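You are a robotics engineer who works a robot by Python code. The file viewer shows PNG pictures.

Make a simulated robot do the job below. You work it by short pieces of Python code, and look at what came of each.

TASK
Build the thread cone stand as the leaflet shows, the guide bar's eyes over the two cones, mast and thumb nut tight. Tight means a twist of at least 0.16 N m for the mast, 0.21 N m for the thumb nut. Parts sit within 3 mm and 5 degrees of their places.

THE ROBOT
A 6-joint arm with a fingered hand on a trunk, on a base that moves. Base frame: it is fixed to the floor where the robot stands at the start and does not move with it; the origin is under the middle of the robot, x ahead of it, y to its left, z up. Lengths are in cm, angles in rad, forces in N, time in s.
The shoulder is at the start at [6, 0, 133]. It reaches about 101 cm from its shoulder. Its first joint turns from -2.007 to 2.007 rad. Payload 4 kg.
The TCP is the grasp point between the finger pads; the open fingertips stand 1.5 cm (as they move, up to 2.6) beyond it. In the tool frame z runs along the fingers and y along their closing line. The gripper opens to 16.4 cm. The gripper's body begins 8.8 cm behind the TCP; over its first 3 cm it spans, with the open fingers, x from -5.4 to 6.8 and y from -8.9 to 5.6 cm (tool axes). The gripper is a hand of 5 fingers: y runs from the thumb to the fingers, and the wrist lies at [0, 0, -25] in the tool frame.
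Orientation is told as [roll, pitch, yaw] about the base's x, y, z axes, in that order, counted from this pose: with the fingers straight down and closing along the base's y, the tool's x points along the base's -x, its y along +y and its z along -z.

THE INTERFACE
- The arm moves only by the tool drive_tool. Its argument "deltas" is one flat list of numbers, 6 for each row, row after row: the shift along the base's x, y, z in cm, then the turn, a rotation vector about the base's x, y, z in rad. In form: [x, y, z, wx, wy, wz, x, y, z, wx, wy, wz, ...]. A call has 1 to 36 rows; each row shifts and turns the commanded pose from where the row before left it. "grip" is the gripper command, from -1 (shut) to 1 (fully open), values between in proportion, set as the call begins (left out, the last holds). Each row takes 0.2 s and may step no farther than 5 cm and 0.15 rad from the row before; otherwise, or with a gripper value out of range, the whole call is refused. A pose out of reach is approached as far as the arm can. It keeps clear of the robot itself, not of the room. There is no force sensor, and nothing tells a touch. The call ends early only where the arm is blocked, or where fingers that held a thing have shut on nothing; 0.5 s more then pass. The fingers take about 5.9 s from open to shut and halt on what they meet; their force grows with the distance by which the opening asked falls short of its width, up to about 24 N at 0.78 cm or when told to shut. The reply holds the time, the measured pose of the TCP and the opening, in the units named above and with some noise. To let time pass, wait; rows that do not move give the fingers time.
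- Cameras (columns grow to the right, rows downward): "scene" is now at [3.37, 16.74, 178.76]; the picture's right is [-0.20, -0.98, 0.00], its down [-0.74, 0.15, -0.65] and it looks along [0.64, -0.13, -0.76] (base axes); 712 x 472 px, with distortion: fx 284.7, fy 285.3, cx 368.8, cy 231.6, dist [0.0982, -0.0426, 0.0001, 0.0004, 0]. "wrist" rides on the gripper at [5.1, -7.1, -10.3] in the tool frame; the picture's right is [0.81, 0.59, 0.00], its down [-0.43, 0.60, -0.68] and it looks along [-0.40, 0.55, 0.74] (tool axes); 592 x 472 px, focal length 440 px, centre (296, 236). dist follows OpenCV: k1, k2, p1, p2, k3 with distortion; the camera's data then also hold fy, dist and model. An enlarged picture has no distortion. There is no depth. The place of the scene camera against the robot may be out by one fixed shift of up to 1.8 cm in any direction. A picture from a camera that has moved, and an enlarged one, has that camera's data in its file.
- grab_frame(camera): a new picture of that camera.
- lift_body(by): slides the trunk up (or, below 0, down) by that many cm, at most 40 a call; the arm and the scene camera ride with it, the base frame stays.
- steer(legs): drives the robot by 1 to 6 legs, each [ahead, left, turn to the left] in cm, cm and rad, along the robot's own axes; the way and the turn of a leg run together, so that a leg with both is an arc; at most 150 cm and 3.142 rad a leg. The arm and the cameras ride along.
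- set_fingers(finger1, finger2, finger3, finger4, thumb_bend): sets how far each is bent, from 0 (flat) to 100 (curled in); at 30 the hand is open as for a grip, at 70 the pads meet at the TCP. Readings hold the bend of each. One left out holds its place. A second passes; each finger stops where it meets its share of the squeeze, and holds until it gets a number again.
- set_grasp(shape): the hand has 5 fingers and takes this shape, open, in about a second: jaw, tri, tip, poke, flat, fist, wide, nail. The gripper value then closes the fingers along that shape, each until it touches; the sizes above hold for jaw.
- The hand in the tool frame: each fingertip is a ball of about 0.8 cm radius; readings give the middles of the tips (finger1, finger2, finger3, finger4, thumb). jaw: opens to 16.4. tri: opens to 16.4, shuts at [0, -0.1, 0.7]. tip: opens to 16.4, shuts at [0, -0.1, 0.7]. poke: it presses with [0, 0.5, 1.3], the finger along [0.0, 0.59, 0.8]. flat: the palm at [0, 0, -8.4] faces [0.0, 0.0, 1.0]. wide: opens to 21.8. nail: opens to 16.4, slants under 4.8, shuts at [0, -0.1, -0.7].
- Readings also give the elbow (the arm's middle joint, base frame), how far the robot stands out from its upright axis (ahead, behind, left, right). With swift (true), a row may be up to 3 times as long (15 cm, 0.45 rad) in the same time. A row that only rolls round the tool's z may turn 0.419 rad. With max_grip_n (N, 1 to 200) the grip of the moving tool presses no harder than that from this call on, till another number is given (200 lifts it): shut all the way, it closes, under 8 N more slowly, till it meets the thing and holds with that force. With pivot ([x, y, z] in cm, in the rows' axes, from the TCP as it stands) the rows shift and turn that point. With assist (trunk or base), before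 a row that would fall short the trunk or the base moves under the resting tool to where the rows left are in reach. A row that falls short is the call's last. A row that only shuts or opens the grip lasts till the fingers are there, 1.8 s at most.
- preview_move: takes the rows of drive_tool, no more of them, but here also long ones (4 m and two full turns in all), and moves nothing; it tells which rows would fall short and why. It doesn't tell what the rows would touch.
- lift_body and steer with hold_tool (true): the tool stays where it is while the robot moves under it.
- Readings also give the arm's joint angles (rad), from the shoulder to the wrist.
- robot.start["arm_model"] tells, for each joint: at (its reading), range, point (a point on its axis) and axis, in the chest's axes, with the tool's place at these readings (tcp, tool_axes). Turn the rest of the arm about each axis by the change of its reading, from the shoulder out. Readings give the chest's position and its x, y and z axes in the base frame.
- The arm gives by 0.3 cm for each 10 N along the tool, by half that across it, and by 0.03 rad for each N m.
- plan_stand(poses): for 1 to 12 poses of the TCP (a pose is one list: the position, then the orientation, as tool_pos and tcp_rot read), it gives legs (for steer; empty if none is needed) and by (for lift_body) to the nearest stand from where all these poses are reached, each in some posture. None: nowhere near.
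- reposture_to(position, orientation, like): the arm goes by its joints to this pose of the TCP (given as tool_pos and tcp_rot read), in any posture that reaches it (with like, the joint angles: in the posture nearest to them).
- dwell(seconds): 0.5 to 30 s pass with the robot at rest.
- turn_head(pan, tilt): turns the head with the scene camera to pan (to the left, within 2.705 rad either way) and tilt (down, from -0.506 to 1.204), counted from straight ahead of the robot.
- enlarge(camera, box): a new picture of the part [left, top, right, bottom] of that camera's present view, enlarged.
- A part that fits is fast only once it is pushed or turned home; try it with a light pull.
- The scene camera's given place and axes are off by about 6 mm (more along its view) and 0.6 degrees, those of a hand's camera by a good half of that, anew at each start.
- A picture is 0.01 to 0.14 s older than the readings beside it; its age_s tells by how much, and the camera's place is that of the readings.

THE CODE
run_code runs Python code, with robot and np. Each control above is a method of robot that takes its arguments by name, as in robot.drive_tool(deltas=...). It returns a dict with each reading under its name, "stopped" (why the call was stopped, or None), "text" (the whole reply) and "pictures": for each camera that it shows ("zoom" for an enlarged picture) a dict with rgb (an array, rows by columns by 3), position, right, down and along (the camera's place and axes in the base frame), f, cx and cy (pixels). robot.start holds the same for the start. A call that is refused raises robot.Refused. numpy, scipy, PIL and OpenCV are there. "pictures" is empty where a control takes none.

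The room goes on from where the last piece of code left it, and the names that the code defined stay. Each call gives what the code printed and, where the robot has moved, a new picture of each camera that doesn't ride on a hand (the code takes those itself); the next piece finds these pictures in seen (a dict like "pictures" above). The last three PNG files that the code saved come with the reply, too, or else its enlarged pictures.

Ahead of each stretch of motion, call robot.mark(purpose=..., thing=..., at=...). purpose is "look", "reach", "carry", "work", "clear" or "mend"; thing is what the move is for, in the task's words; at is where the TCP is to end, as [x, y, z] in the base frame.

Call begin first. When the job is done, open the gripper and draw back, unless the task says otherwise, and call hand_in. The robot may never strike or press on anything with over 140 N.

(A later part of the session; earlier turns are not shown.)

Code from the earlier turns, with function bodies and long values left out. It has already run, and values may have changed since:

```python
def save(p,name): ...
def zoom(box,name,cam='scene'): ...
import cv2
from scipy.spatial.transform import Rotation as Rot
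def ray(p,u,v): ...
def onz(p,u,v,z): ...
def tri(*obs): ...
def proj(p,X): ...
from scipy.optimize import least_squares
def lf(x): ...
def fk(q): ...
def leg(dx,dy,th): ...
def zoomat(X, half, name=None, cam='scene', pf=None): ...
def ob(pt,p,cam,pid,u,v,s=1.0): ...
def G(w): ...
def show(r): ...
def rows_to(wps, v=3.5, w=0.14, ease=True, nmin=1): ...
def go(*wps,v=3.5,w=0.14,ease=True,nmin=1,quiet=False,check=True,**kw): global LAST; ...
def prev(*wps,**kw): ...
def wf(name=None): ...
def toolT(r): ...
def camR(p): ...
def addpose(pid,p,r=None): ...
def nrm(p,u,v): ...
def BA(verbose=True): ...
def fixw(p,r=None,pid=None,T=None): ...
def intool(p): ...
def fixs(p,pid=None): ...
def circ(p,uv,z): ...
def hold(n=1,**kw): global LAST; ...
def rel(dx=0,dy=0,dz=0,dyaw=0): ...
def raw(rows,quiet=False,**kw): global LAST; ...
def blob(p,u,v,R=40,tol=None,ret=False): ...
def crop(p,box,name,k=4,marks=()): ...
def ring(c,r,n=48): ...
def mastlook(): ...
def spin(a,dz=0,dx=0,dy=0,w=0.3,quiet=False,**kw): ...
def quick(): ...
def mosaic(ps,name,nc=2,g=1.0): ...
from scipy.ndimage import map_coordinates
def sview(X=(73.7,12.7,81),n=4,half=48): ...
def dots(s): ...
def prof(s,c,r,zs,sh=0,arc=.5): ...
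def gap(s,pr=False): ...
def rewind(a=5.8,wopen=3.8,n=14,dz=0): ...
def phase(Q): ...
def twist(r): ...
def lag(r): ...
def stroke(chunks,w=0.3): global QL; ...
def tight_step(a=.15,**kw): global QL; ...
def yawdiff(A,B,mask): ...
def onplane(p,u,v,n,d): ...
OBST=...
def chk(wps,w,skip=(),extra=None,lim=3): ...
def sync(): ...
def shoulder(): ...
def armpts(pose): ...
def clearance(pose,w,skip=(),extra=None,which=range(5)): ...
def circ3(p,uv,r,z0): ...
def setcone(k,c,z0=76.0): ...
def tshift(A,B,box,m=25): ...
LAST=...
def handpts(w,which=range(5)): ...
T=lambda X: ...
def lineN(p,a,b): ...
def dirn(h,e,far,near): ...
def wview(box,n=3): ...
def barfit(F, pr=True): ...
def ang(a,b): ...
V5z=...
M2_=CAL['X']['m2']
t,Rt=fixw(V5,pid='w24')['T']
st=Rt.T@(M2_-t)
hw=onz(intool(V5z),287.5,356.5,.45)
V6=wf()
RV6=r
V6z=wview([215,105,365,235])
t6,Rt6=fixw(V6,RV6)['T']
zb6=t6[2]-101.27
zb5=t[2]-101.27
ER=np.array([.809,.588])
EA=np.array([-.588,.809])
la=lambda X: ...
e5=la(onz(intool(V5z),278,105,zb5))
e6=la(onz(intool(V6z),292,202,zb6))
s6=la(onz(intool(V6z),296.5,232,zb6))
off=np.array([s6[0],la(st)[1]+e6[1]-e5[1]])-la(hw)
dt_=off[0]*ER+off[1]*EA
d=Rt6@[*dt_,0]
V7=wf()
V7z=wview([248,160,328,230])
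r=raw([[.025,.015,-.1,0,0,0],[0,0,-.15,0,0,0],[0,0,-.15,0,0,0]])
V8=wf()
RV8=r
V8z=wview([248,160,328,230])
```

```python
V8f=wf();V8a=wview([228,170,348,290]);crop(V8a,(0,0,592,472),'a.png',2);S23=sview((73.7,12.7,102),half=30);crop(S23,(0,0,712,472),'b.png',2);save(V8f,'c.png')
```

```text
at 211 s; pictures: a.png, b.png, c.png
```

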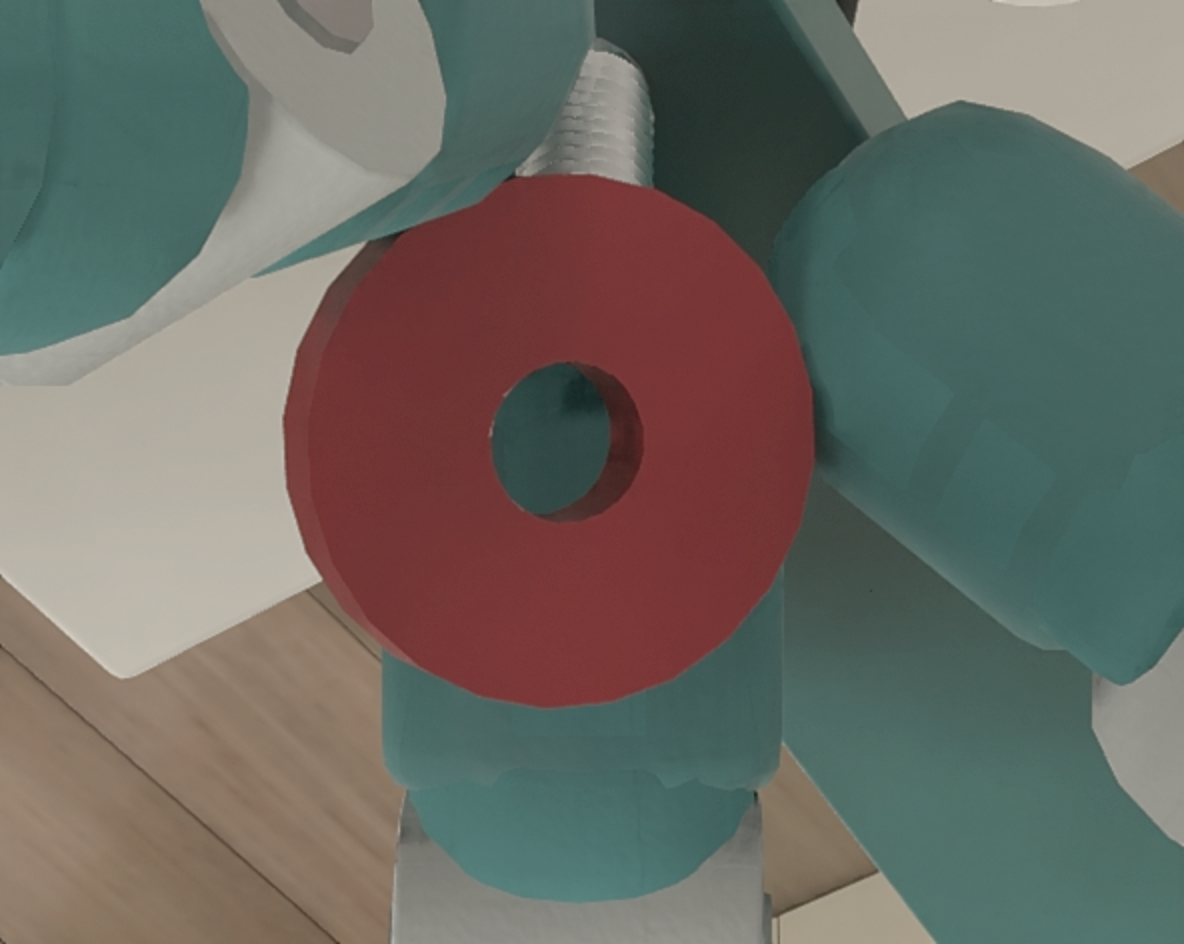

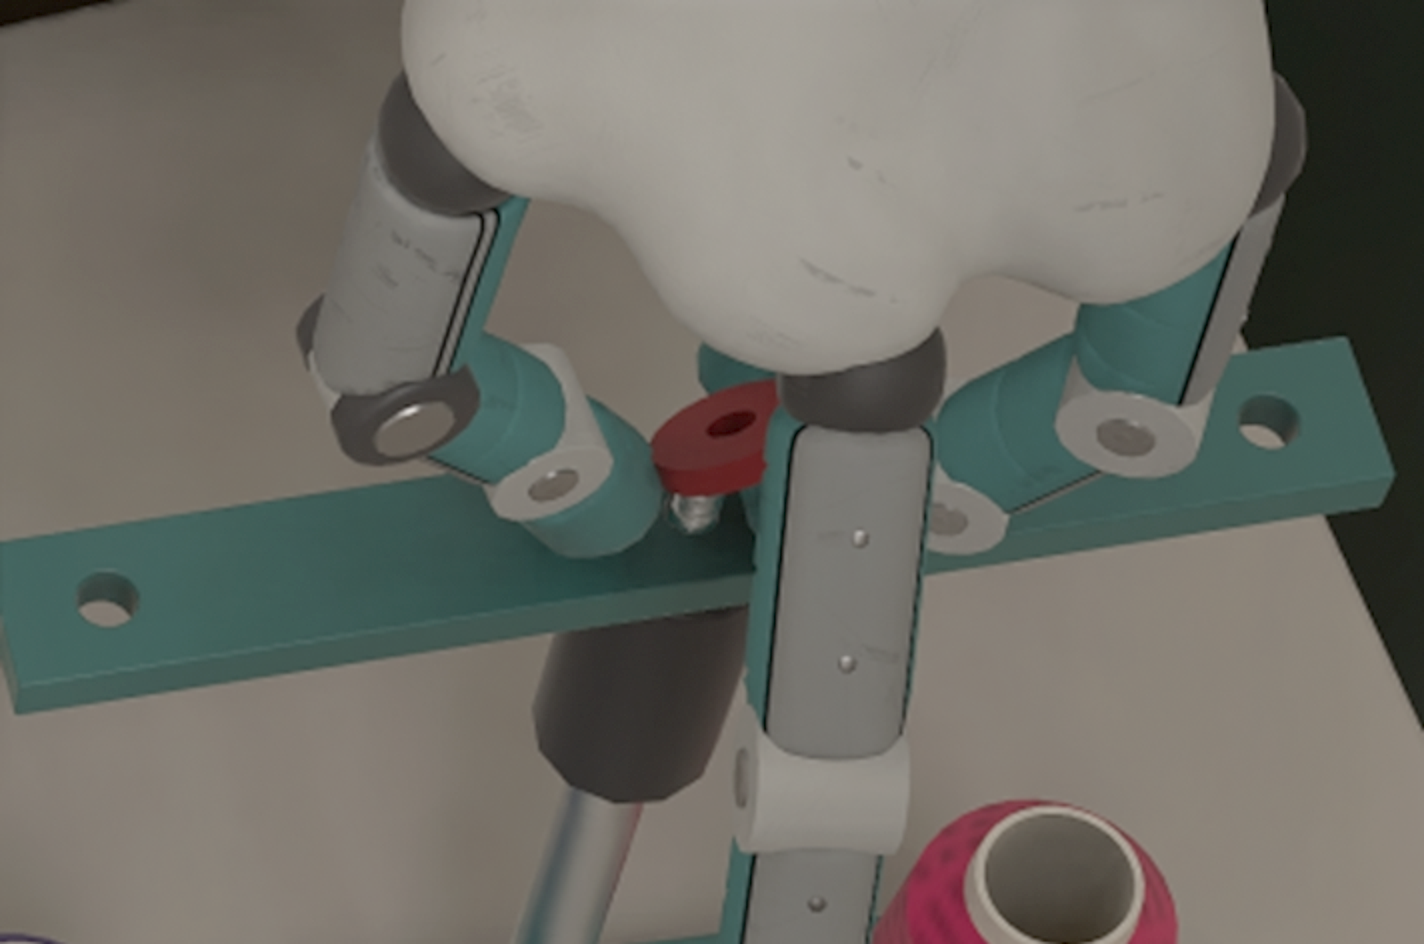

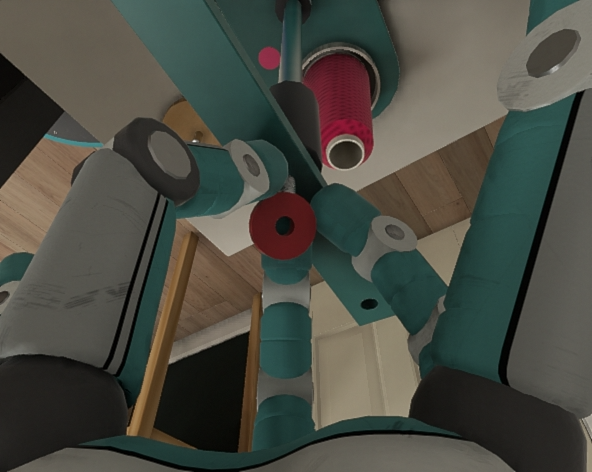

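```python
def washfit(F,x0=(0,0,0,0,0),r=1.08,rh=.327,th=.42):
    def f(x):
        R=Rot.from_rotvec([x[3],x[4],0]).as_matrix();out=[]
        for p,k,pts in F:
            for u,v in pts:
                o,d=ray(intool(p),u,v);o=R.T@(o-x[:3]);d=R.T@d;P=o+d*((th if k[1]=='b' else 0)-o[2])/d[2];out.append(np.hypot(*P[:2])-(r if k[0]=='o' else rh))
        return out
    s=least_squares(f,x0);R=Rot.from_rotvec([s.x[3],s.x[4],0]).as_matrix();print('top centre',s.x[:3],'axis',R[:,2],'tilt',np.degrees(np.hypot(*s.x[3:])).round(1),'mid',s.x[:3]+R[:,2]*th/2,'rms',np.std(s.fun).round(4));return s.x,R
h=lambda L:[(u/2,v/2) for u,v in L]
xw,Rw=washfit([(V8a,'ot',h([(308,430),(350,290),(460,198),(585,174),(720,225),(795,325),(815,455),(780,575),(680,677),(552,708),(420,670),(330,560)])),(V8a,'ob',h([(284,420),(305,552),(325,290)])),(V8a,'ht',h([(490,440),(568,361),(644,440),(563,522)])),(V8a,'hb',h([(611,435),(595,385),(590,495)]))],(0,0,0,-.6,-.3))
T=np.array(RV8['fingertips'])
for k in(1,2,4):
    P=Rw.T@(T[k]-xw[:3]);print(k,T[k],P,np.hypot(max(np.hypot(*P[:2])-1.08,0),max(P[2]-.42,0)))
t,Rt=fixw(V8,RV8)['T'];st=Rt.T@(M2_-t);print('stud',st,Rw.T@(st-xw[:3]));print(la(onz(intool(V8a),299,20,t[2]-101.27)),'(edge; stud centre is 0.38 farther, 0.06 right)')
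qs=fixs(S23);print('bar',ang(onz(qs,108/2,599/2,101.25),onz(qs,1269/2,422/2,101.25)))
```

```text
top centre [-0.214  0.246 -0.507] axis [-0.607  0.277  0.745] tilt 41.8 mid [-0.342  0.304 -0.35 ] rms 0.0057
1 [0.99 1.31 0.59] [1.718 0.829 0.381] 0.8280124124837678
2 [-0.83  1.06  0.46] [0.179 0.451 1.319] 0.899194795989865
4 [ 0.01 -1.18  0.53] [ 0.669 -1.629  0.241] 0.6809842501497432
stud [-0.095  0.068  0.478] [ 0.675 -0.431  0.612]
[ 0.064 -0.081] (edge; stud centre is 0.38 farther, 0.06 right)
bar 94.29
at 211 s; pictures: none, as the robot has not moved
```

```python
robot.mark(purpose='mend',thing='washer',at=[73.7,12.7,102.9])
def fing(**kw):
    global LAST
    LAST=robot.set_fingers(**kw);show(LAST);print('  r',np.linalg.norm(np.array(LAST['fingertips'])[:,:2],axis=1));return LAST
def wl(name='a.png'):
    f=wf();z=wview([228,150,348,270]);mosaic([f,z],name,g=.7);return f,z,LAST
fing(finger1=58,finger4=58);U1=wl()
```

```text
t 212.3 pos [73.72, 12.76, 102.98] rot [-0.001, -0.003, -2.948] w 7.07 stopped None cmd [ 73.674  12.76  102.823] [ 0.     0.    -2.946]
  q [-0.236, 0.52, 0.0, 2.119, 0.0, 0.503, 1.36] bend [31.0, 67.0, 68.0, 30.0, 66.0] chest [24.35, 15.01, 133.03]
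  tips [[8.38, -2.71, 0.66], [0.88, 1.3, 0.55], [-0.96, 1.17, 0.4], [-8.52, -2.74, 0.7], [-0.03, -1.29, 0.48]]
  r [8.807 1.57  1.513 8.95  1.29 ]
at 212 s; pictures: scene, a.png
```

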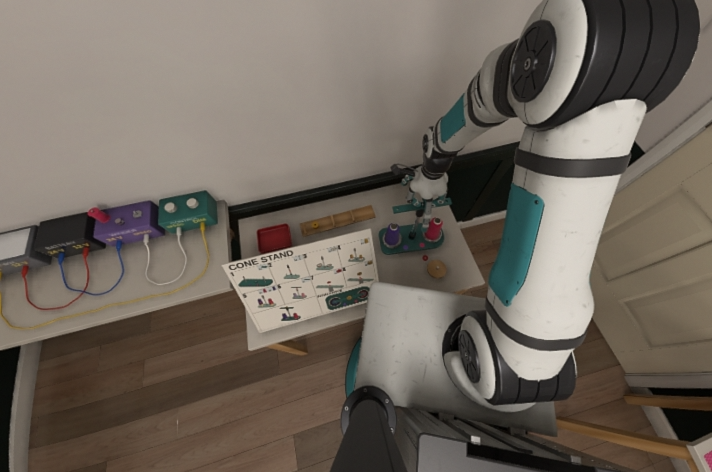

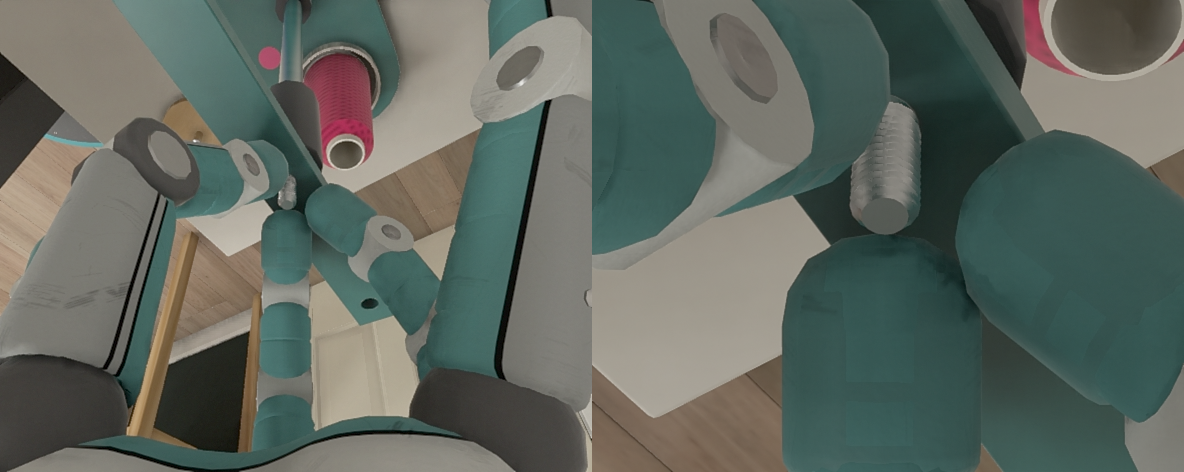

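```python
S24=sview((66,10,77),half=45);save(S24,'a.png');qs=fixs(S24);print(dots(S24))
t,Rt=fixw(U1[0],U1[2])['T'];print(t)
for z in(.4,.5,.6,.7): print(z,la(onz(intool(U1[1]),292.5,215.5,z)))
print('washer was',la(hw))
```

```text
(array([-0.064,  0.053,  0.   ]), np.float64(-0.32311870209044263))
[ 73.733  12.736 103.014]
0.4 [0.026 0.179]
0.5 [0.024 0.259]
0.6 [0.021 0.338]
0.7 [0.019 0.417]
washer was [0.044 0.152]
at 212 s; pictures: a.png
```

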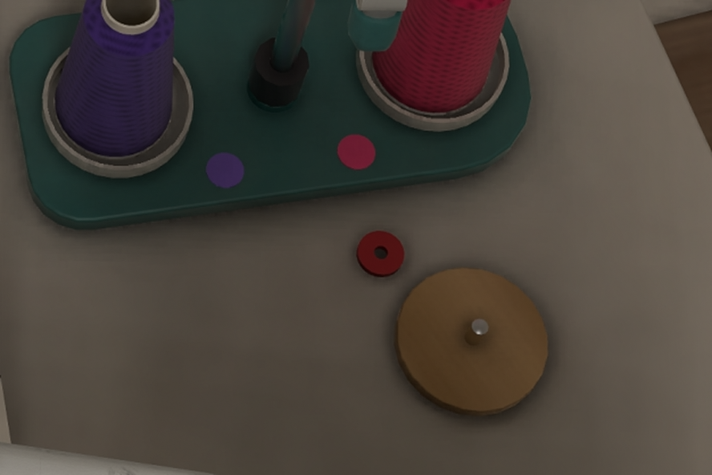

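```python
qs=fixs(S24);sh=dots(S24)[0]-[-.08,.03,0]
WP=onz(qs,381,252.5,76.42)-sh;print(WP,circ(qs,[(357,252),(381,231),(405,252),(366,235),(398,237)],76.42))
print('base top edge',onz(qs,330,190,77.3)-sh,onz(qs,430,177,77.3)-sh,'bottom',onz(qs,330,200,76)-sh)
print('holder',circ(qs,[(397,335),(420,287),(468,268),(525,290),(548,345),(520,397),(475,409),(425,390)],76.7))
crop(S24,(280,150,480,350),'a.png',4)
SHAPE='jaw'
for i,y in enumerate(np.linspace(5,13,17)): OBST['edge%d'%i]=((68.6+.5-.05*(y-9),y),76,77.25,.5)
OBST['disc']=((60.45,5.45),76,76.8,3.6);OBST['dishR']=((74.08,4.9),76,78.6,3.55)
print({k:round(v,1) for k,v in clearance([WP[0],WP[1],77.3,-2.815],2.8).items() if v<2.5 and (k[:4]!='edge' or v<.3)})
```

```text
[65.147  8.806 76.42 ] (array([65.125,  8.813,  1.139]), 0.041)
base top edge [68.178 10.844 77.3  ] [68.367  6.003 77.3  ] bottom [68.174 10.633 76.   ]
holder (array([60.509,  5.442,  3.441]), 0.115)
{'foot': np.float64(2.2), 'holder': np.float64(1.8), 'aR': np.float64(1.7), 'coneRa': np.float64(0.9), 'coneRb': np.float64(1.0), 'coneRc': np.float64(1.3), 'coneRd': np.float64(2.1), 'conePc': np.float64(2.1), 'edge3': np.float64(0.1), 'edge4': np.float64(0.1), 'edge5': np.float64(0.2), 'edge10': np.float64(0.2), 'edge11': np.float64(0.0), 'edge12': np.float64(0.0), 'edge13': np.float64(0.1), 'disc': np.float64(-0.4), 'dishR': np.float64(1.2)}
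at 212 s; pictures: a.png
```

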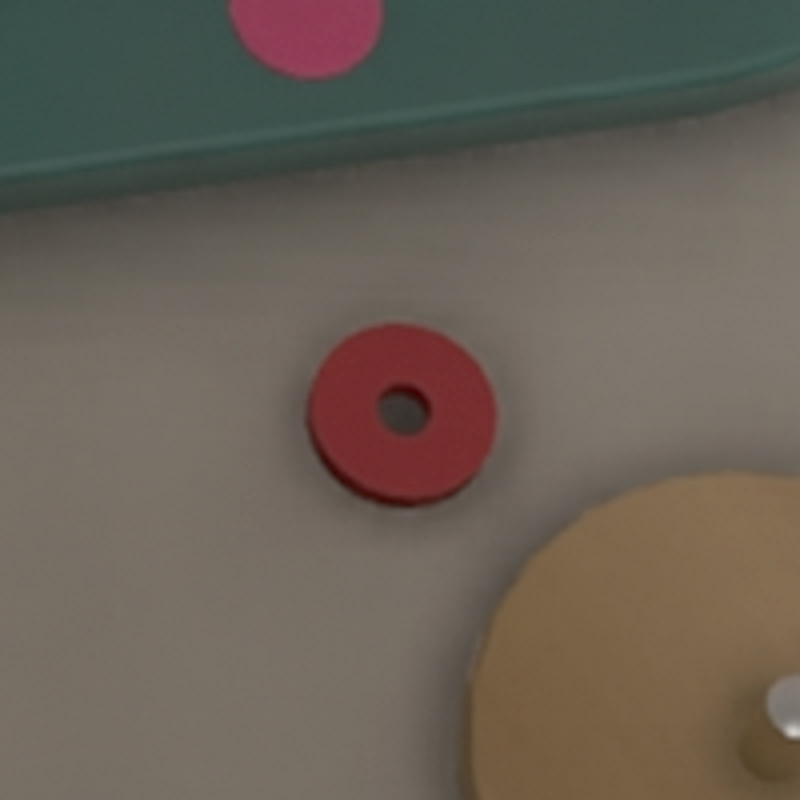

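```python
for i,y in enumerate(np.linspace(5,13,17)): OBST['edge%d'%i]=((68.3+.5-.05*(y-9),y),76,77.2,.5)
OBST['disc']=((60.5,5.44),76,76.8,3.4)
robot.mark(purpose='mend',thing='washer',at=[float(WP[0]),float(WP[1]),77.3])
r=go([73.67,12.76,105.2,-2.946],[70,10.8,107,-2.9],[65.2,8.9,106.8,-2.815],v=2.5)
LAST=robot.set_grasp(shape='jaw');show(LAST)
r=raw([[0,0,-.15,0,0,0]]*12,grip=G(2.5))
wp=[[64.6,8.8,98,-2.815],[64.9,8.8,86,-2.815],[WP[0],WP[1],80.3,-2.815]]
c=chk(wp,r['grip_width']);prev(*wp)
if c>.4:
    r=go(*wp,v=2.5)
X1=wf();RX1=LAST;X1z=wview([215,80,365,210]);mosaic([X1,X1z],'a.png',g=.7)
```

```text
t 214.0 pos [65.19, 9.02, 106.98] rot [0.0, 0.002, -2.817] w 5.13 stopped None cmd [ 65.2   8.9 106.8] [ 0.     0.    -2.815]
  q [-0.12, 0.267, 0.0, 2.386, 0.003, 0.485, 1.11] bend [40.0, 67.0, 68.0, 39.0, 66.0] chest [24.29, 14.99, 133.03]
  tips [[6.5, -2.03, 1.37], [0.88, 1.3, 0.55], [-0.96, 1.17, 0.4], [-6.6, -2.09, 1.3], [-0.03, -1.29, 0.48]]
t 214.9 pos [65.21, 9.04, 106.97] rot [0.0, 0.0, -2.817] w 15.65 stopped None cmd [ 65.2   8.9 106.8] [ 0.     0.    -2.815]
  q [-0.122, 0.269, 0.0, 2.384, 0.002, 0.487, 1.114] bend [30.0, 32.0, 32.0, 30.0, 32.0] chest [24.29, 14.99, 133.03]
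  tips [[8.44, -2.79, 0.75], [5.04, 7.0, 0.82], [-5.11, 6.9, 0.78], [-8.53, -2.74, 0.65], [0.01, -8.48, 0.94]]
t 217.8 pos [65.3, 9.02, 105.13] rot [0.0, 0.0, -2.817] w 2.8 stopped None cmd [ 65.2   8.9 105. ] [ 0.     0.    -2.815]
  q [-0.124, 0.325, 0.0, 2.379, 0.002, 0.438, 1.114] bend [64.0, 65.0, 65.0, 65.0, 62.0] chest [24.3, 15.0, 133.03]
  tips [[1.89, -0.57, 0.69], [1.08, 1.61, 0.57], [-1.12, 1.45, 0.66], [-1.84, -0.65, 0.57], [0.01, -2.34, 0.62]]
{'mast': (2.6, [65.1, 8.8, 80.3]), 'knob': (2.36, [64.7, 8.8, 91.3]), 'aR': (2.35, [65.1, 8.8, 80.3]), 'coneRa': (2.16, [65.1, 8.8, 80.3]), 'coneRb': (1.02, [65.1, 8.8, 80.3]), 'coneRc': (1.35, [65.1, 8.8, 80.3]), 'coneRd': (2.15, [65.1, 8.8, 80.3]), 'bar': (2.6, [64.6, 8.8, 96.1]), 'bar0': (2.86, [64.6, 8.8, 96.1]), 'bar1': (2.72, [64.6, 8.8, 96.1]), 'bar3': (2.66, [64.6, 8.8, 96.1]), 'bar4': (2.48, [64.6, 8.8, 96.1]), 'bar6': (2.98, [64.8, 8.8, 89.2]), 'bar7': (2.82, [64.8, 8.8, 89.2]), 'edge0': (2.86, [65.1, 8.8, 80.3]), 'edge1': (2.58, [65.1, 8.8, 80.3]), 'edge2': (2.34, [65.1, 8.8, 80.3]), 'edge3': (2.16, [65.1, 8.8, 80.3]), 'edge4': (2.05, [65.1, 8.8, 80.3]), 'edge5': (2.0, [65.1, 8.8, 80.3]), 'edge6': (2.01, [65.1, 8.8, 80.3]), 'edge7': (2.09, [65.1, 8.8, 80.3]), 'edge8': (2.14, [65.1, 8.8, 80.3]), 'edge9': (2.01, [65.1, 8.8, 80.3]), 'edge10': (1.95, [65.1, 8.8, 80.3]), 'edge11': (1.96, [65.1, 8.8, 80.3]), 'edge12': (2.03, [65.1, 8.8, 80.3]), 'edge13': (2.16, [65.1, 8.8, 80.3]), 'edge14': (2.36, [65.1, 8.8, 80.3]), 'edge15': (2.62, [65.1, 8.8, 80.3]), 'edge16': (2.92, [65.1, 8.8, 80.3]), 'disc': (2.1, [65.1, 8.8, 80.3]), 'dishR': (2.77, [65.1, 8.8, 80.3])}
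9 rows every row is in reach
fingertips at the last pose, as now bent (base frame): [[66.8, 10.0, 79.8], [66.7, 7.7, 79.9], [64.6, 7.0, 79.9], [63.3, 8.8, 79.9], [64.4, 11.0, 79.9]]
t 220.6 pos [65.22, 8.88, 80.45] rot [0.0, 0.0, -2.817] w 2.49 stopped None cmd [65.147  8.806 80.3  ] [ 0.     0.    -2.815]
  q [-0.12, 1.082, 0.0, 2.094, -0.003, -0.035, 1.117] bend [64.0, 64.0, 64.0, 64.0, 64.0] chest [24.37, 14.98, 133.03]
  tips [[1.94, -0.65, 0.69], [1.23, 1.64, 0.63], [-1.21, 1.75, 0.66], [-2.01, -0.54, 0.63], [-0.03, -2.02, 0.66]]
at 221 s; pictures: scene, a.png
```

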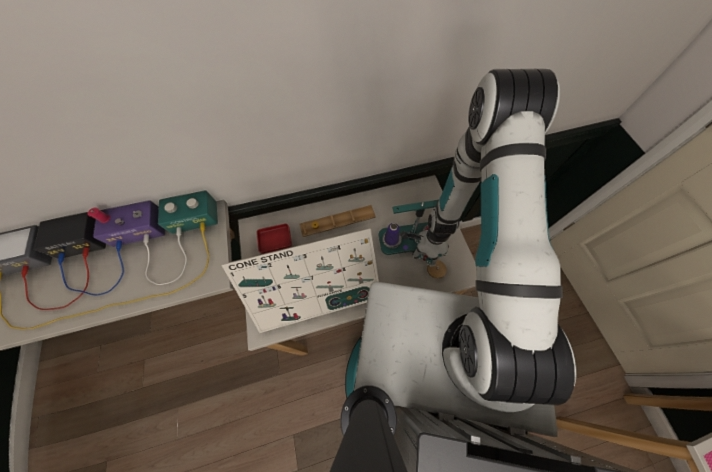

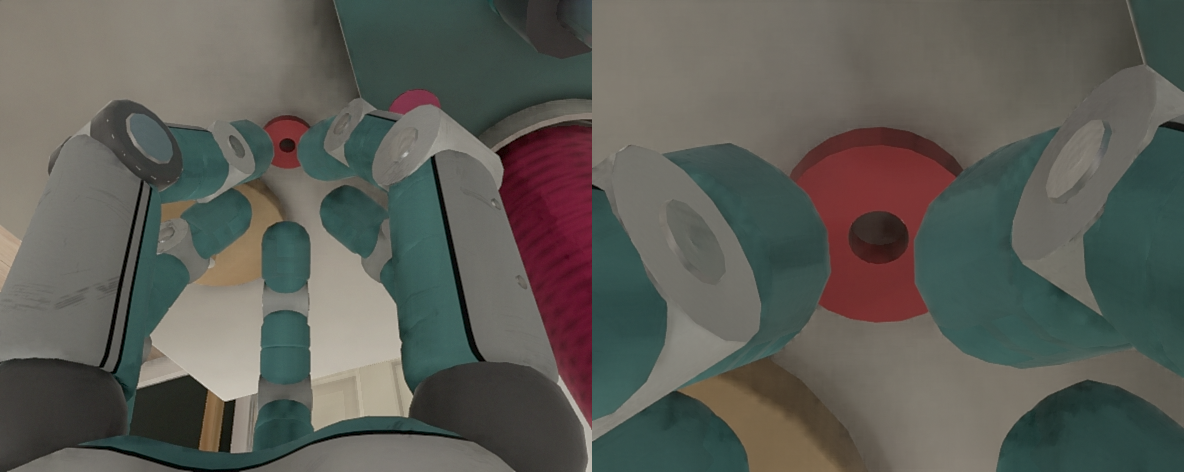

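```python
q=fixw(X1z,RX1);t,Rt=q['T'];c=onz(q,286.5,237.5,76.42);print(t,c,circ3(q,[(206,180),(245,152),(288,145),(330,153),(364,175),(330,314),(286,322),(240,312)],1.08,76.4))
d=np.array([c[0],c[1],77.45])-t;print(d)
r=go(rel(d[0],d[1],-1.2),rel(*d),v=.7);X2=wl()
```

```text
[65.215  8.849 80.463] [65.155  8.737 76.42 ] [65.186  8.788 76.508]
[-0.059 -0.112 -3.013]
t 222.0 pos [64.98, 8.59, 77.57] rot [-0.001, 0.0, -2.817] w 2.49 stopped None cmd [65.087  8.695 77.287] [ 0.     0.    -2.815]
  q [-0.113, 1.166, 0.0, 2.035, -0.024, -0.061, 1.129] bend [64.0, 64.0, 64.0, 64.0, 64.0] chest [24.37, 14.99, 133.03]
  tips [[1.94, -0.65, 0.69], [1.23, 1.64, 0.63], [-1.21, 1.75, 0.66], [-2.01, -0.54, 0.63], [-0.03, -2.02, 0.66]]
at 222 s; pictures: scene, a.png
```

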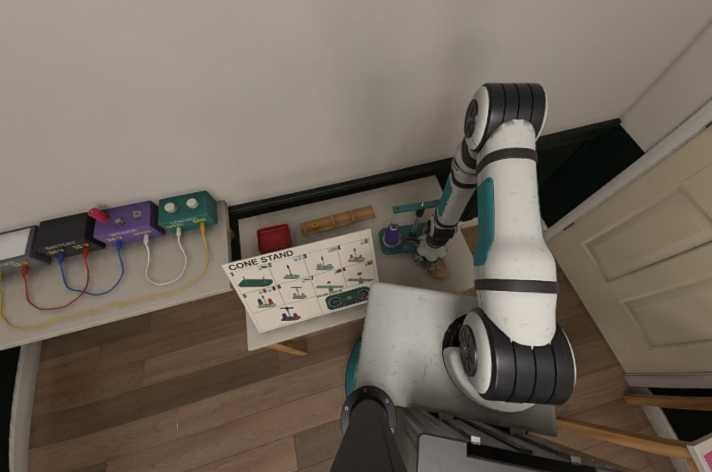

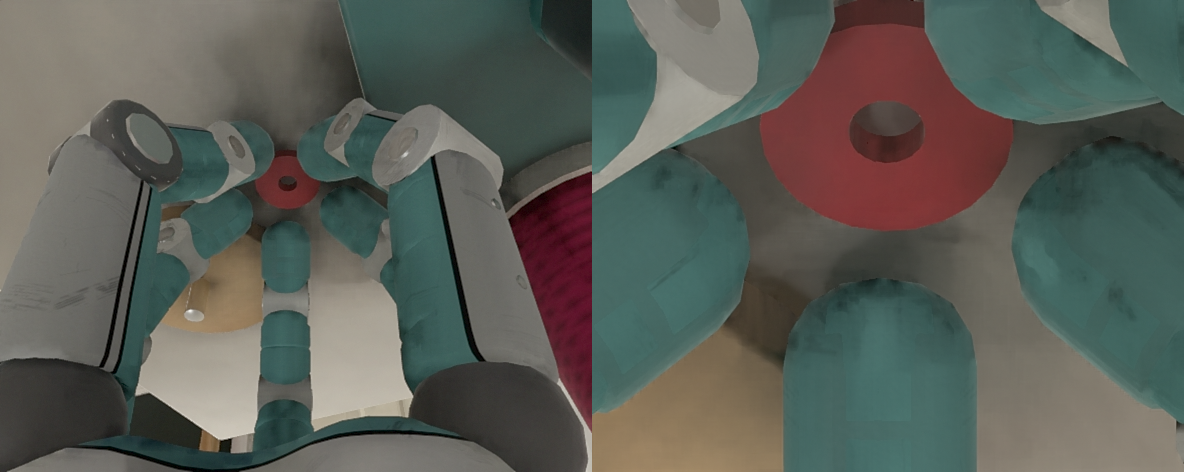

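```python
def redge(p,kind='red'):
    im=cv2.GaussianBlur(np.array(p['rgb'],float),(0,0),.7);return (im[...,0]-im[...,1])/(im.sum(2)+1)
def wauto(p,x0=(0,0,1,0,0),pr=True,r=1.08,rh=.327,th=.42,dbg=None):
    # fit the washer's pose to image edges: far outer top edge, near outer top edge, hole top edge, hole bottom edge
    im=cv2.GaussianBlur(np.array(p['rgb'],float),(0,0),1.0);pt=intool(p);x=np.array(x0,float);a0=np.arctan2(.809,-.588)
    arcs=[(r,0,np.r_[np.linspace(.38,.9,8),-np.linspace(.38,.9,8)]),(r,0,np.pi+np.linspace(-.2,.2,6)),(rh,0,np.linspace(0,6.28,28,endpoint=False)),(rh,th,np.linspace(-.7,.7,7))]
    def pts(x,rr,z,A): return proj(pt,np.c_[rr*np.cos(A),rr*np.sin(A),np.full(len(A),z)]@Rot.from_rotvec([x[3],x[4],0]).as_matrix().T+x[:3])
    for rad in(14,7,3):
        Ob=[]
        for rr,z,A in arcs:
            A=A+a0;U=pts(x,rr,z,A);Tn=pts(x,rr,z,A+.01)-U;Nn=np.c_[Tn[:,1],-Tn[:,0]];Nn/=np.linalg.norm(Nn,axis=1)[:,None];s=np.arange(-rad,rad+.1,.25);E=[]
            for u,n in zip(U,Nn):
                L=u+np.outer(s,n);g=sum(np.gradient(map_coordinates(im[...,k],[L[:,1],L[:,0]],order=1,mode='nearest'))**2 for k in range(3));E.append(L[np.argmax(np.convolve(g,np.ones(5),'same'))])
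            Ob.append((rr,z,A,np.array(E),Nn))
        sol=least_squares(lambda x:np.concatenate([((pts(x,rr,z,A)-E)*Nn).sum(1) for rr,z,A,E,Nn in Ob]),x,loss='cauchy',f_scale=1.5 if rad<10 else 4);x=sol.x
    if pr: print('washer top',x[:3],'tilt',np.degrees(x[3:]),'med res',np.median(np.abs(sol.fun)).round(2))
    if dbg: crop(p,(0,0,592,472),dbg,2,[(np.vstack([pts(x,rr,z,A) for rr,z,A,E,Nn in Ob]),(255,255,0))])
    return x
h0=onz(intool(X2[1]),295,132,1.15);print(h0);x=wauto(X2[1],[*h0,0,0])
t,Rt=fixw(X2[0],X2[2])['T'];d=Rt@[h0[0],h0[1],0]*.6;print(d)
r=raw([[d[0],d[1],-.15,0,0,0],[0,0,-.2,0,0,0]]);X3=wl();x=wauto(X3[1],[0,0,1.0,0,0],dbg='b.png')
```

```text
[ 0.112 -0.088  1.15 ]
washer top [ 0.043 -0.01   1.295] tilt [-1.012 -0.669] med res 0.25
[0.047 0.072 0.   ]
t 222.8 pos [65.06, 8.69, 77.59] rot [-0.004, -0.002, -2.817] w 2.64 stopped None cmd [65.134  8.766 76.937] [ 0.     0.    -2.815]
  q [-0.115, 1.169, 0.0, 2.03, -0.028, -0.058, 1.134] bend [64.0, 64.0, 64.0, 64.0, 64.0] chest [24.28, 14.98, 133.04]
  tips [[1.9, -0.61, 0.57], [1.23, 1.64, 0.63], [-1.32, 1.6, 0.63], [-2.01, -0.54, 0.63], [0.01, -1.98, 0.55]]
washer top [-0.03   0.016  1.21 ] tilt [-1.103 -0.551] med res 0.26
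at 223 s; pictures: scene, a.png, b.png
```

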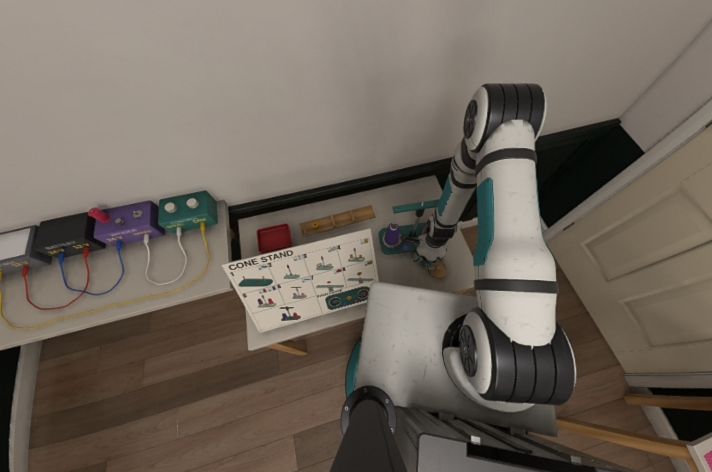

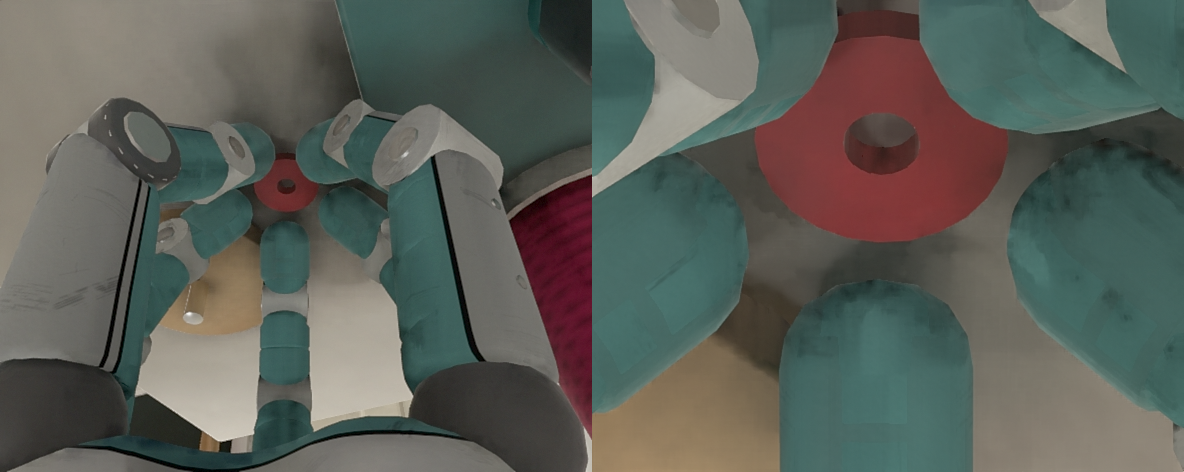

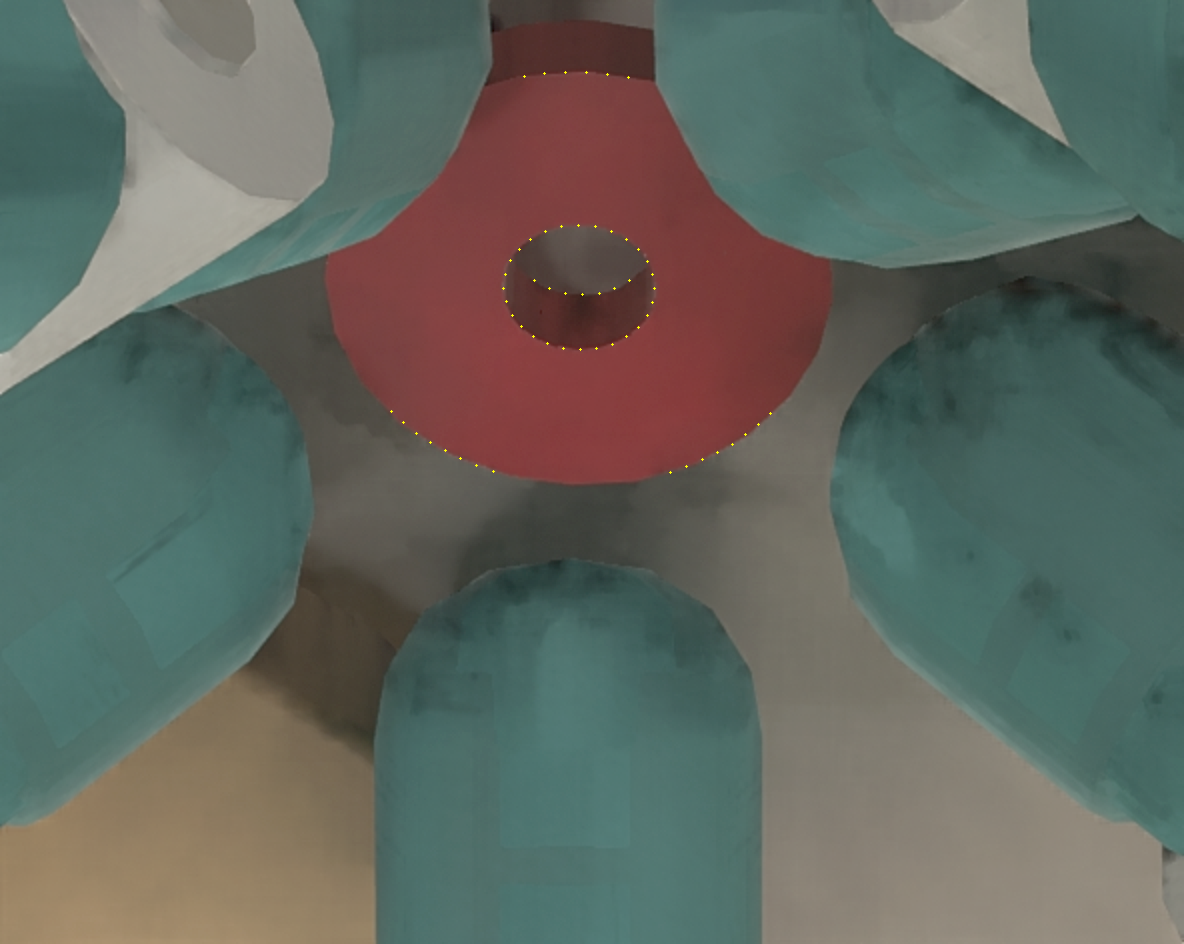

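```python
r=raw([[0,0,.36,0,0,0]],quiet=True)
r=raw([[0]*6]*4,grip=-1,max_grip_n=5);X4=wl('a.png');x=wauto(X4[1],[0,0,1.2,0,0])
r=raw([[0,0,.4,0,0,0],[0,0,.6,0,0,0],[0,0,.6,0,0,0]]);X5=wl('b.png');x=wauto(X5[1],x)
```

```text
t 225.0 pos [65.23, 8.75, 77.62] rot [-0.002, 0.0, -2.817] w 1.22 stopped None cmd [65.134  8.766 77.297] [ 0.     0.    -2.815]
  q [-0.117, 1.164, 0.0, 2.032, -0.012, -0.056, 1.124] bend [68.0, 69.0, 68.0, 68.0, 67.0] chest [24.34, 14.98, 133.03]
  tips [[1.16, -0.44, 0.57], [0.71, 0.93, 0.6], [-0.75, 1.12, 0.62], [-1.25, -0.34, 0.65], [0.03, -1.22, 0.46]]
washer top [-0.822  1.051  3.132] tilt [-6.219 -1.581] med res 1.43
t 226.0 pos [65.15, 8.74, 79.21] rot [-0.002, 0.0, -2.817] w 1.22 stopped None cmd [65.134  8.766 78.897] [ 0.     0.    -2.815]
  q [-0.117, 1.121, 0.0, 2.066, -0.021, -0.049, 1.131] bend [68.0, 69.0, 68.0, 68.0, 67.0] chest [24.36, 14.98, 133.02]
  tips [[1.16, -0.44, 0.57], [0.71, 0.93, 0.6], [-0.75, 1.12, 0.62], [-1.25, -0.34, 0.65], [0.03, -1.22, 0.46]]
washer top [-1.622  2.088  4.991] tilt [-10.492 -20.851] med res 1.35
at 226 s; pictures: scene, a.png, b.png
```

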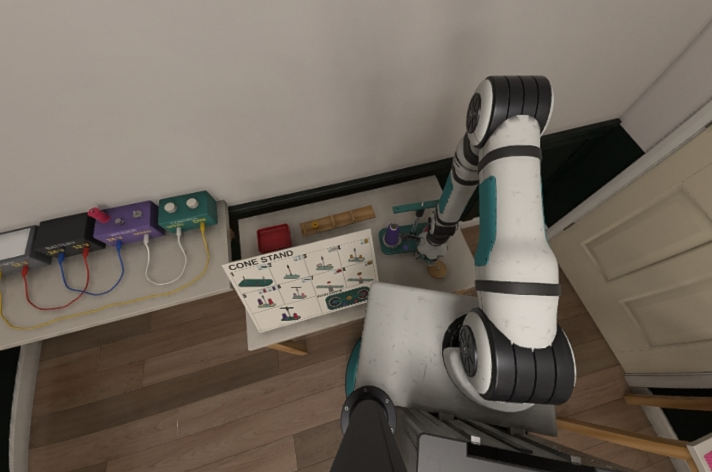

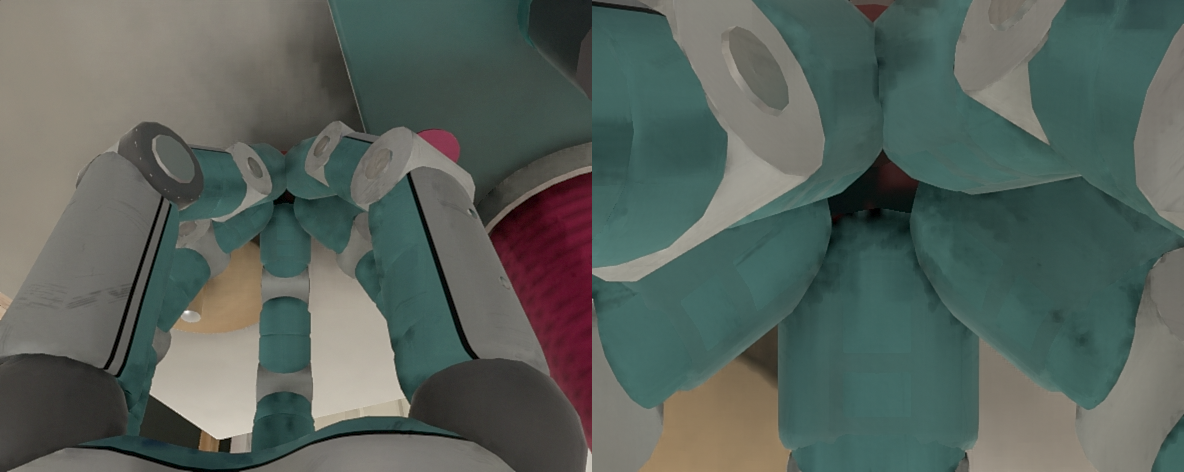

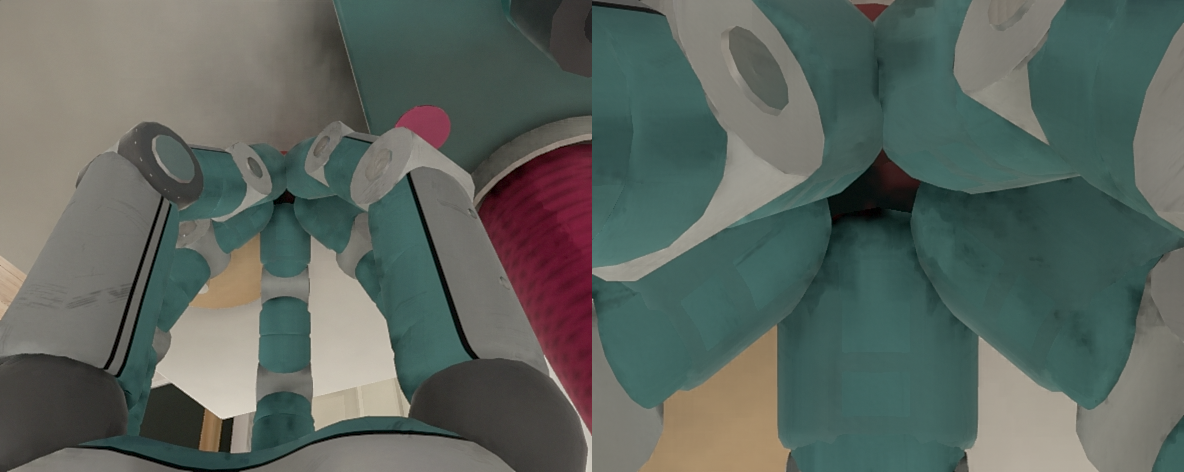

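```python
X5a=wview([268,176,308,208],8);X5b=wview([268,138,308,170],8);mosaic([X5a,X5b],'a.png',g=.45);S25=sview((65,8.8,79),half=30);crop(S25,(0,0,712,472),'b.png',1)
```

```text
at 226 s; pictures: a.png, b.png
```

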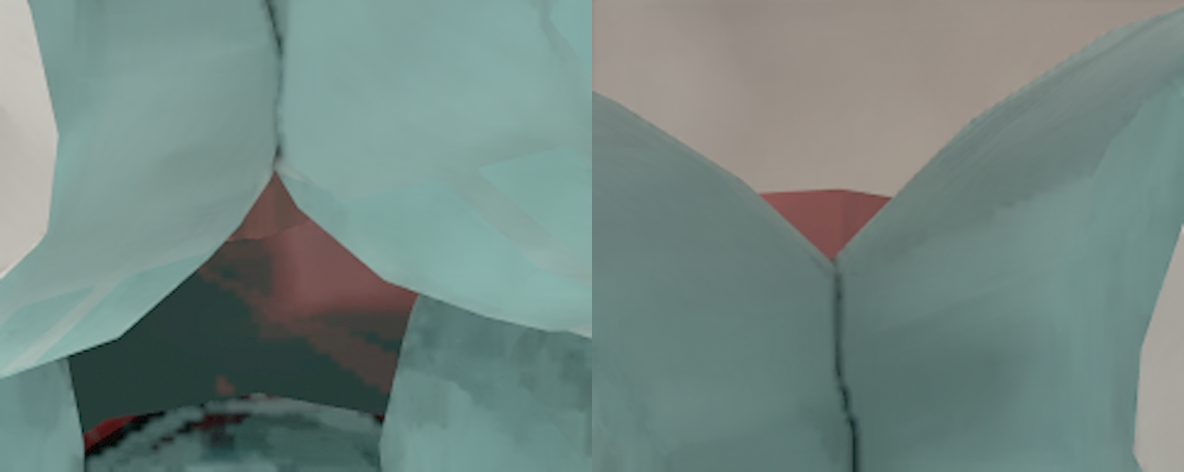

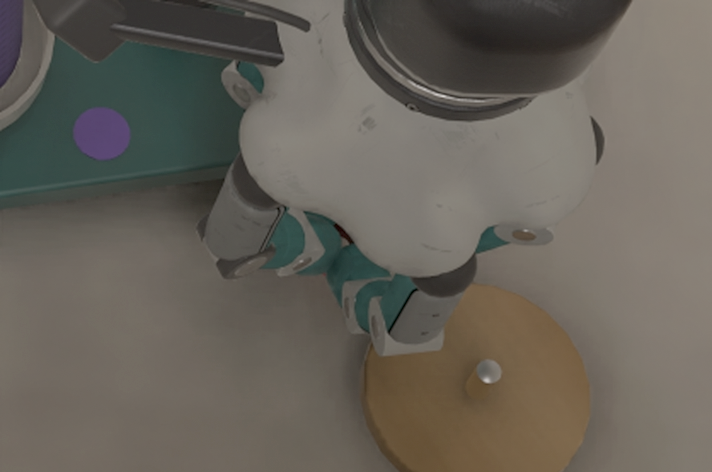

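```python
def fixr(p,uv,z,r):
    P=np.array([onz(p,u,v,z)[:2] for u,v in uv]);s=least_squares(lambda x:np.linalg.norm(P-x,axis=1)-r,[0,0]);return la(s.x),s.fun.round(3)
for z in(1.1,1.2,1.3): print(z,fixr(intool(X5a),[(228,241),(262,238),(290,229),(311,220)],z,.327),fixr(intool(X5b),[(168,193),(250,189),(300,198)],z+.42,1.08))
wp=[[64.8,8.8,88,-2.8],[64.6,8.9,100,-2.75],[67,10,105.8,-2.7],[73.68,12.65,106.1,-2.66]]
c=chk(wp,1.2,skip=[k for k in OBST if k[:4] in('edge','disc')],lim=2.2)
if c>.7:
    robot.mark(purpose='mend',thing='washer',at=[73.7,12.7,102.9])
    r=go(*wp,v=2.2);X6=wf();RX6=r;X6z=wview([238,90,338,170]);X6a=wview([268,176,308,208],8);X6b=wview([268,138,308,170],8);mosaic([X6,X6z,X6a,X6b],'a.png',g=.55);S26=sview((73.7,12.7,103),half=30);crop(S26,(0,0,712,472),'b.png',2)
```

```text
1.1 (array([-0.112, -0.133]), array([ 0.   ,  0.001, -0.002,  0.001])) (array([-0.124, -0.098]), array([-0.002,  0.006, -0.004]))
1.2 (array([-0.115, -0.058]), array([ 0.   ,  0.001, -0.002,  0.001])) (array([-0.127, -0.037]), array([-0.002,  0.006, -0.004]))
1.3 (array([-0.117,  0.017]), array([ 0.   ,  0.   , -0.002,  0.001])) (array([-0.13 ,  0.024]), array([-0.002,  0.006, -0.004]))
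{'coneRb': (1.56, [65.1, 8.8, 79.6]), 'coneRc': (1.91, [65.1, 8.8, 79.6])}
t 229.9 pos [73.81, 12.59, 106.37] rot [0.003, 0.004, -2.661] w 1.22 stopped None cmd [ 73.68  12.65 106.1 ] [ 0.    0.   -2.66]
  q [-0.232, 0.438, 0.0, 2.131, 0.002, 0.567, 1.065] bend [68.0, 69.0, 68.0, 68.0, 67.0] chest [24.32, 15.01, 133.03]
  tips [[1.16, -0.44, 0.57], [0.71, 0.93, 0.6], [-0.75, 1.12, 0.62], [-1.25, -0.34, 0.65], [0.03, -1.22, 0.46]]
at 230 s; pictures: scene, a.png, b.png
```

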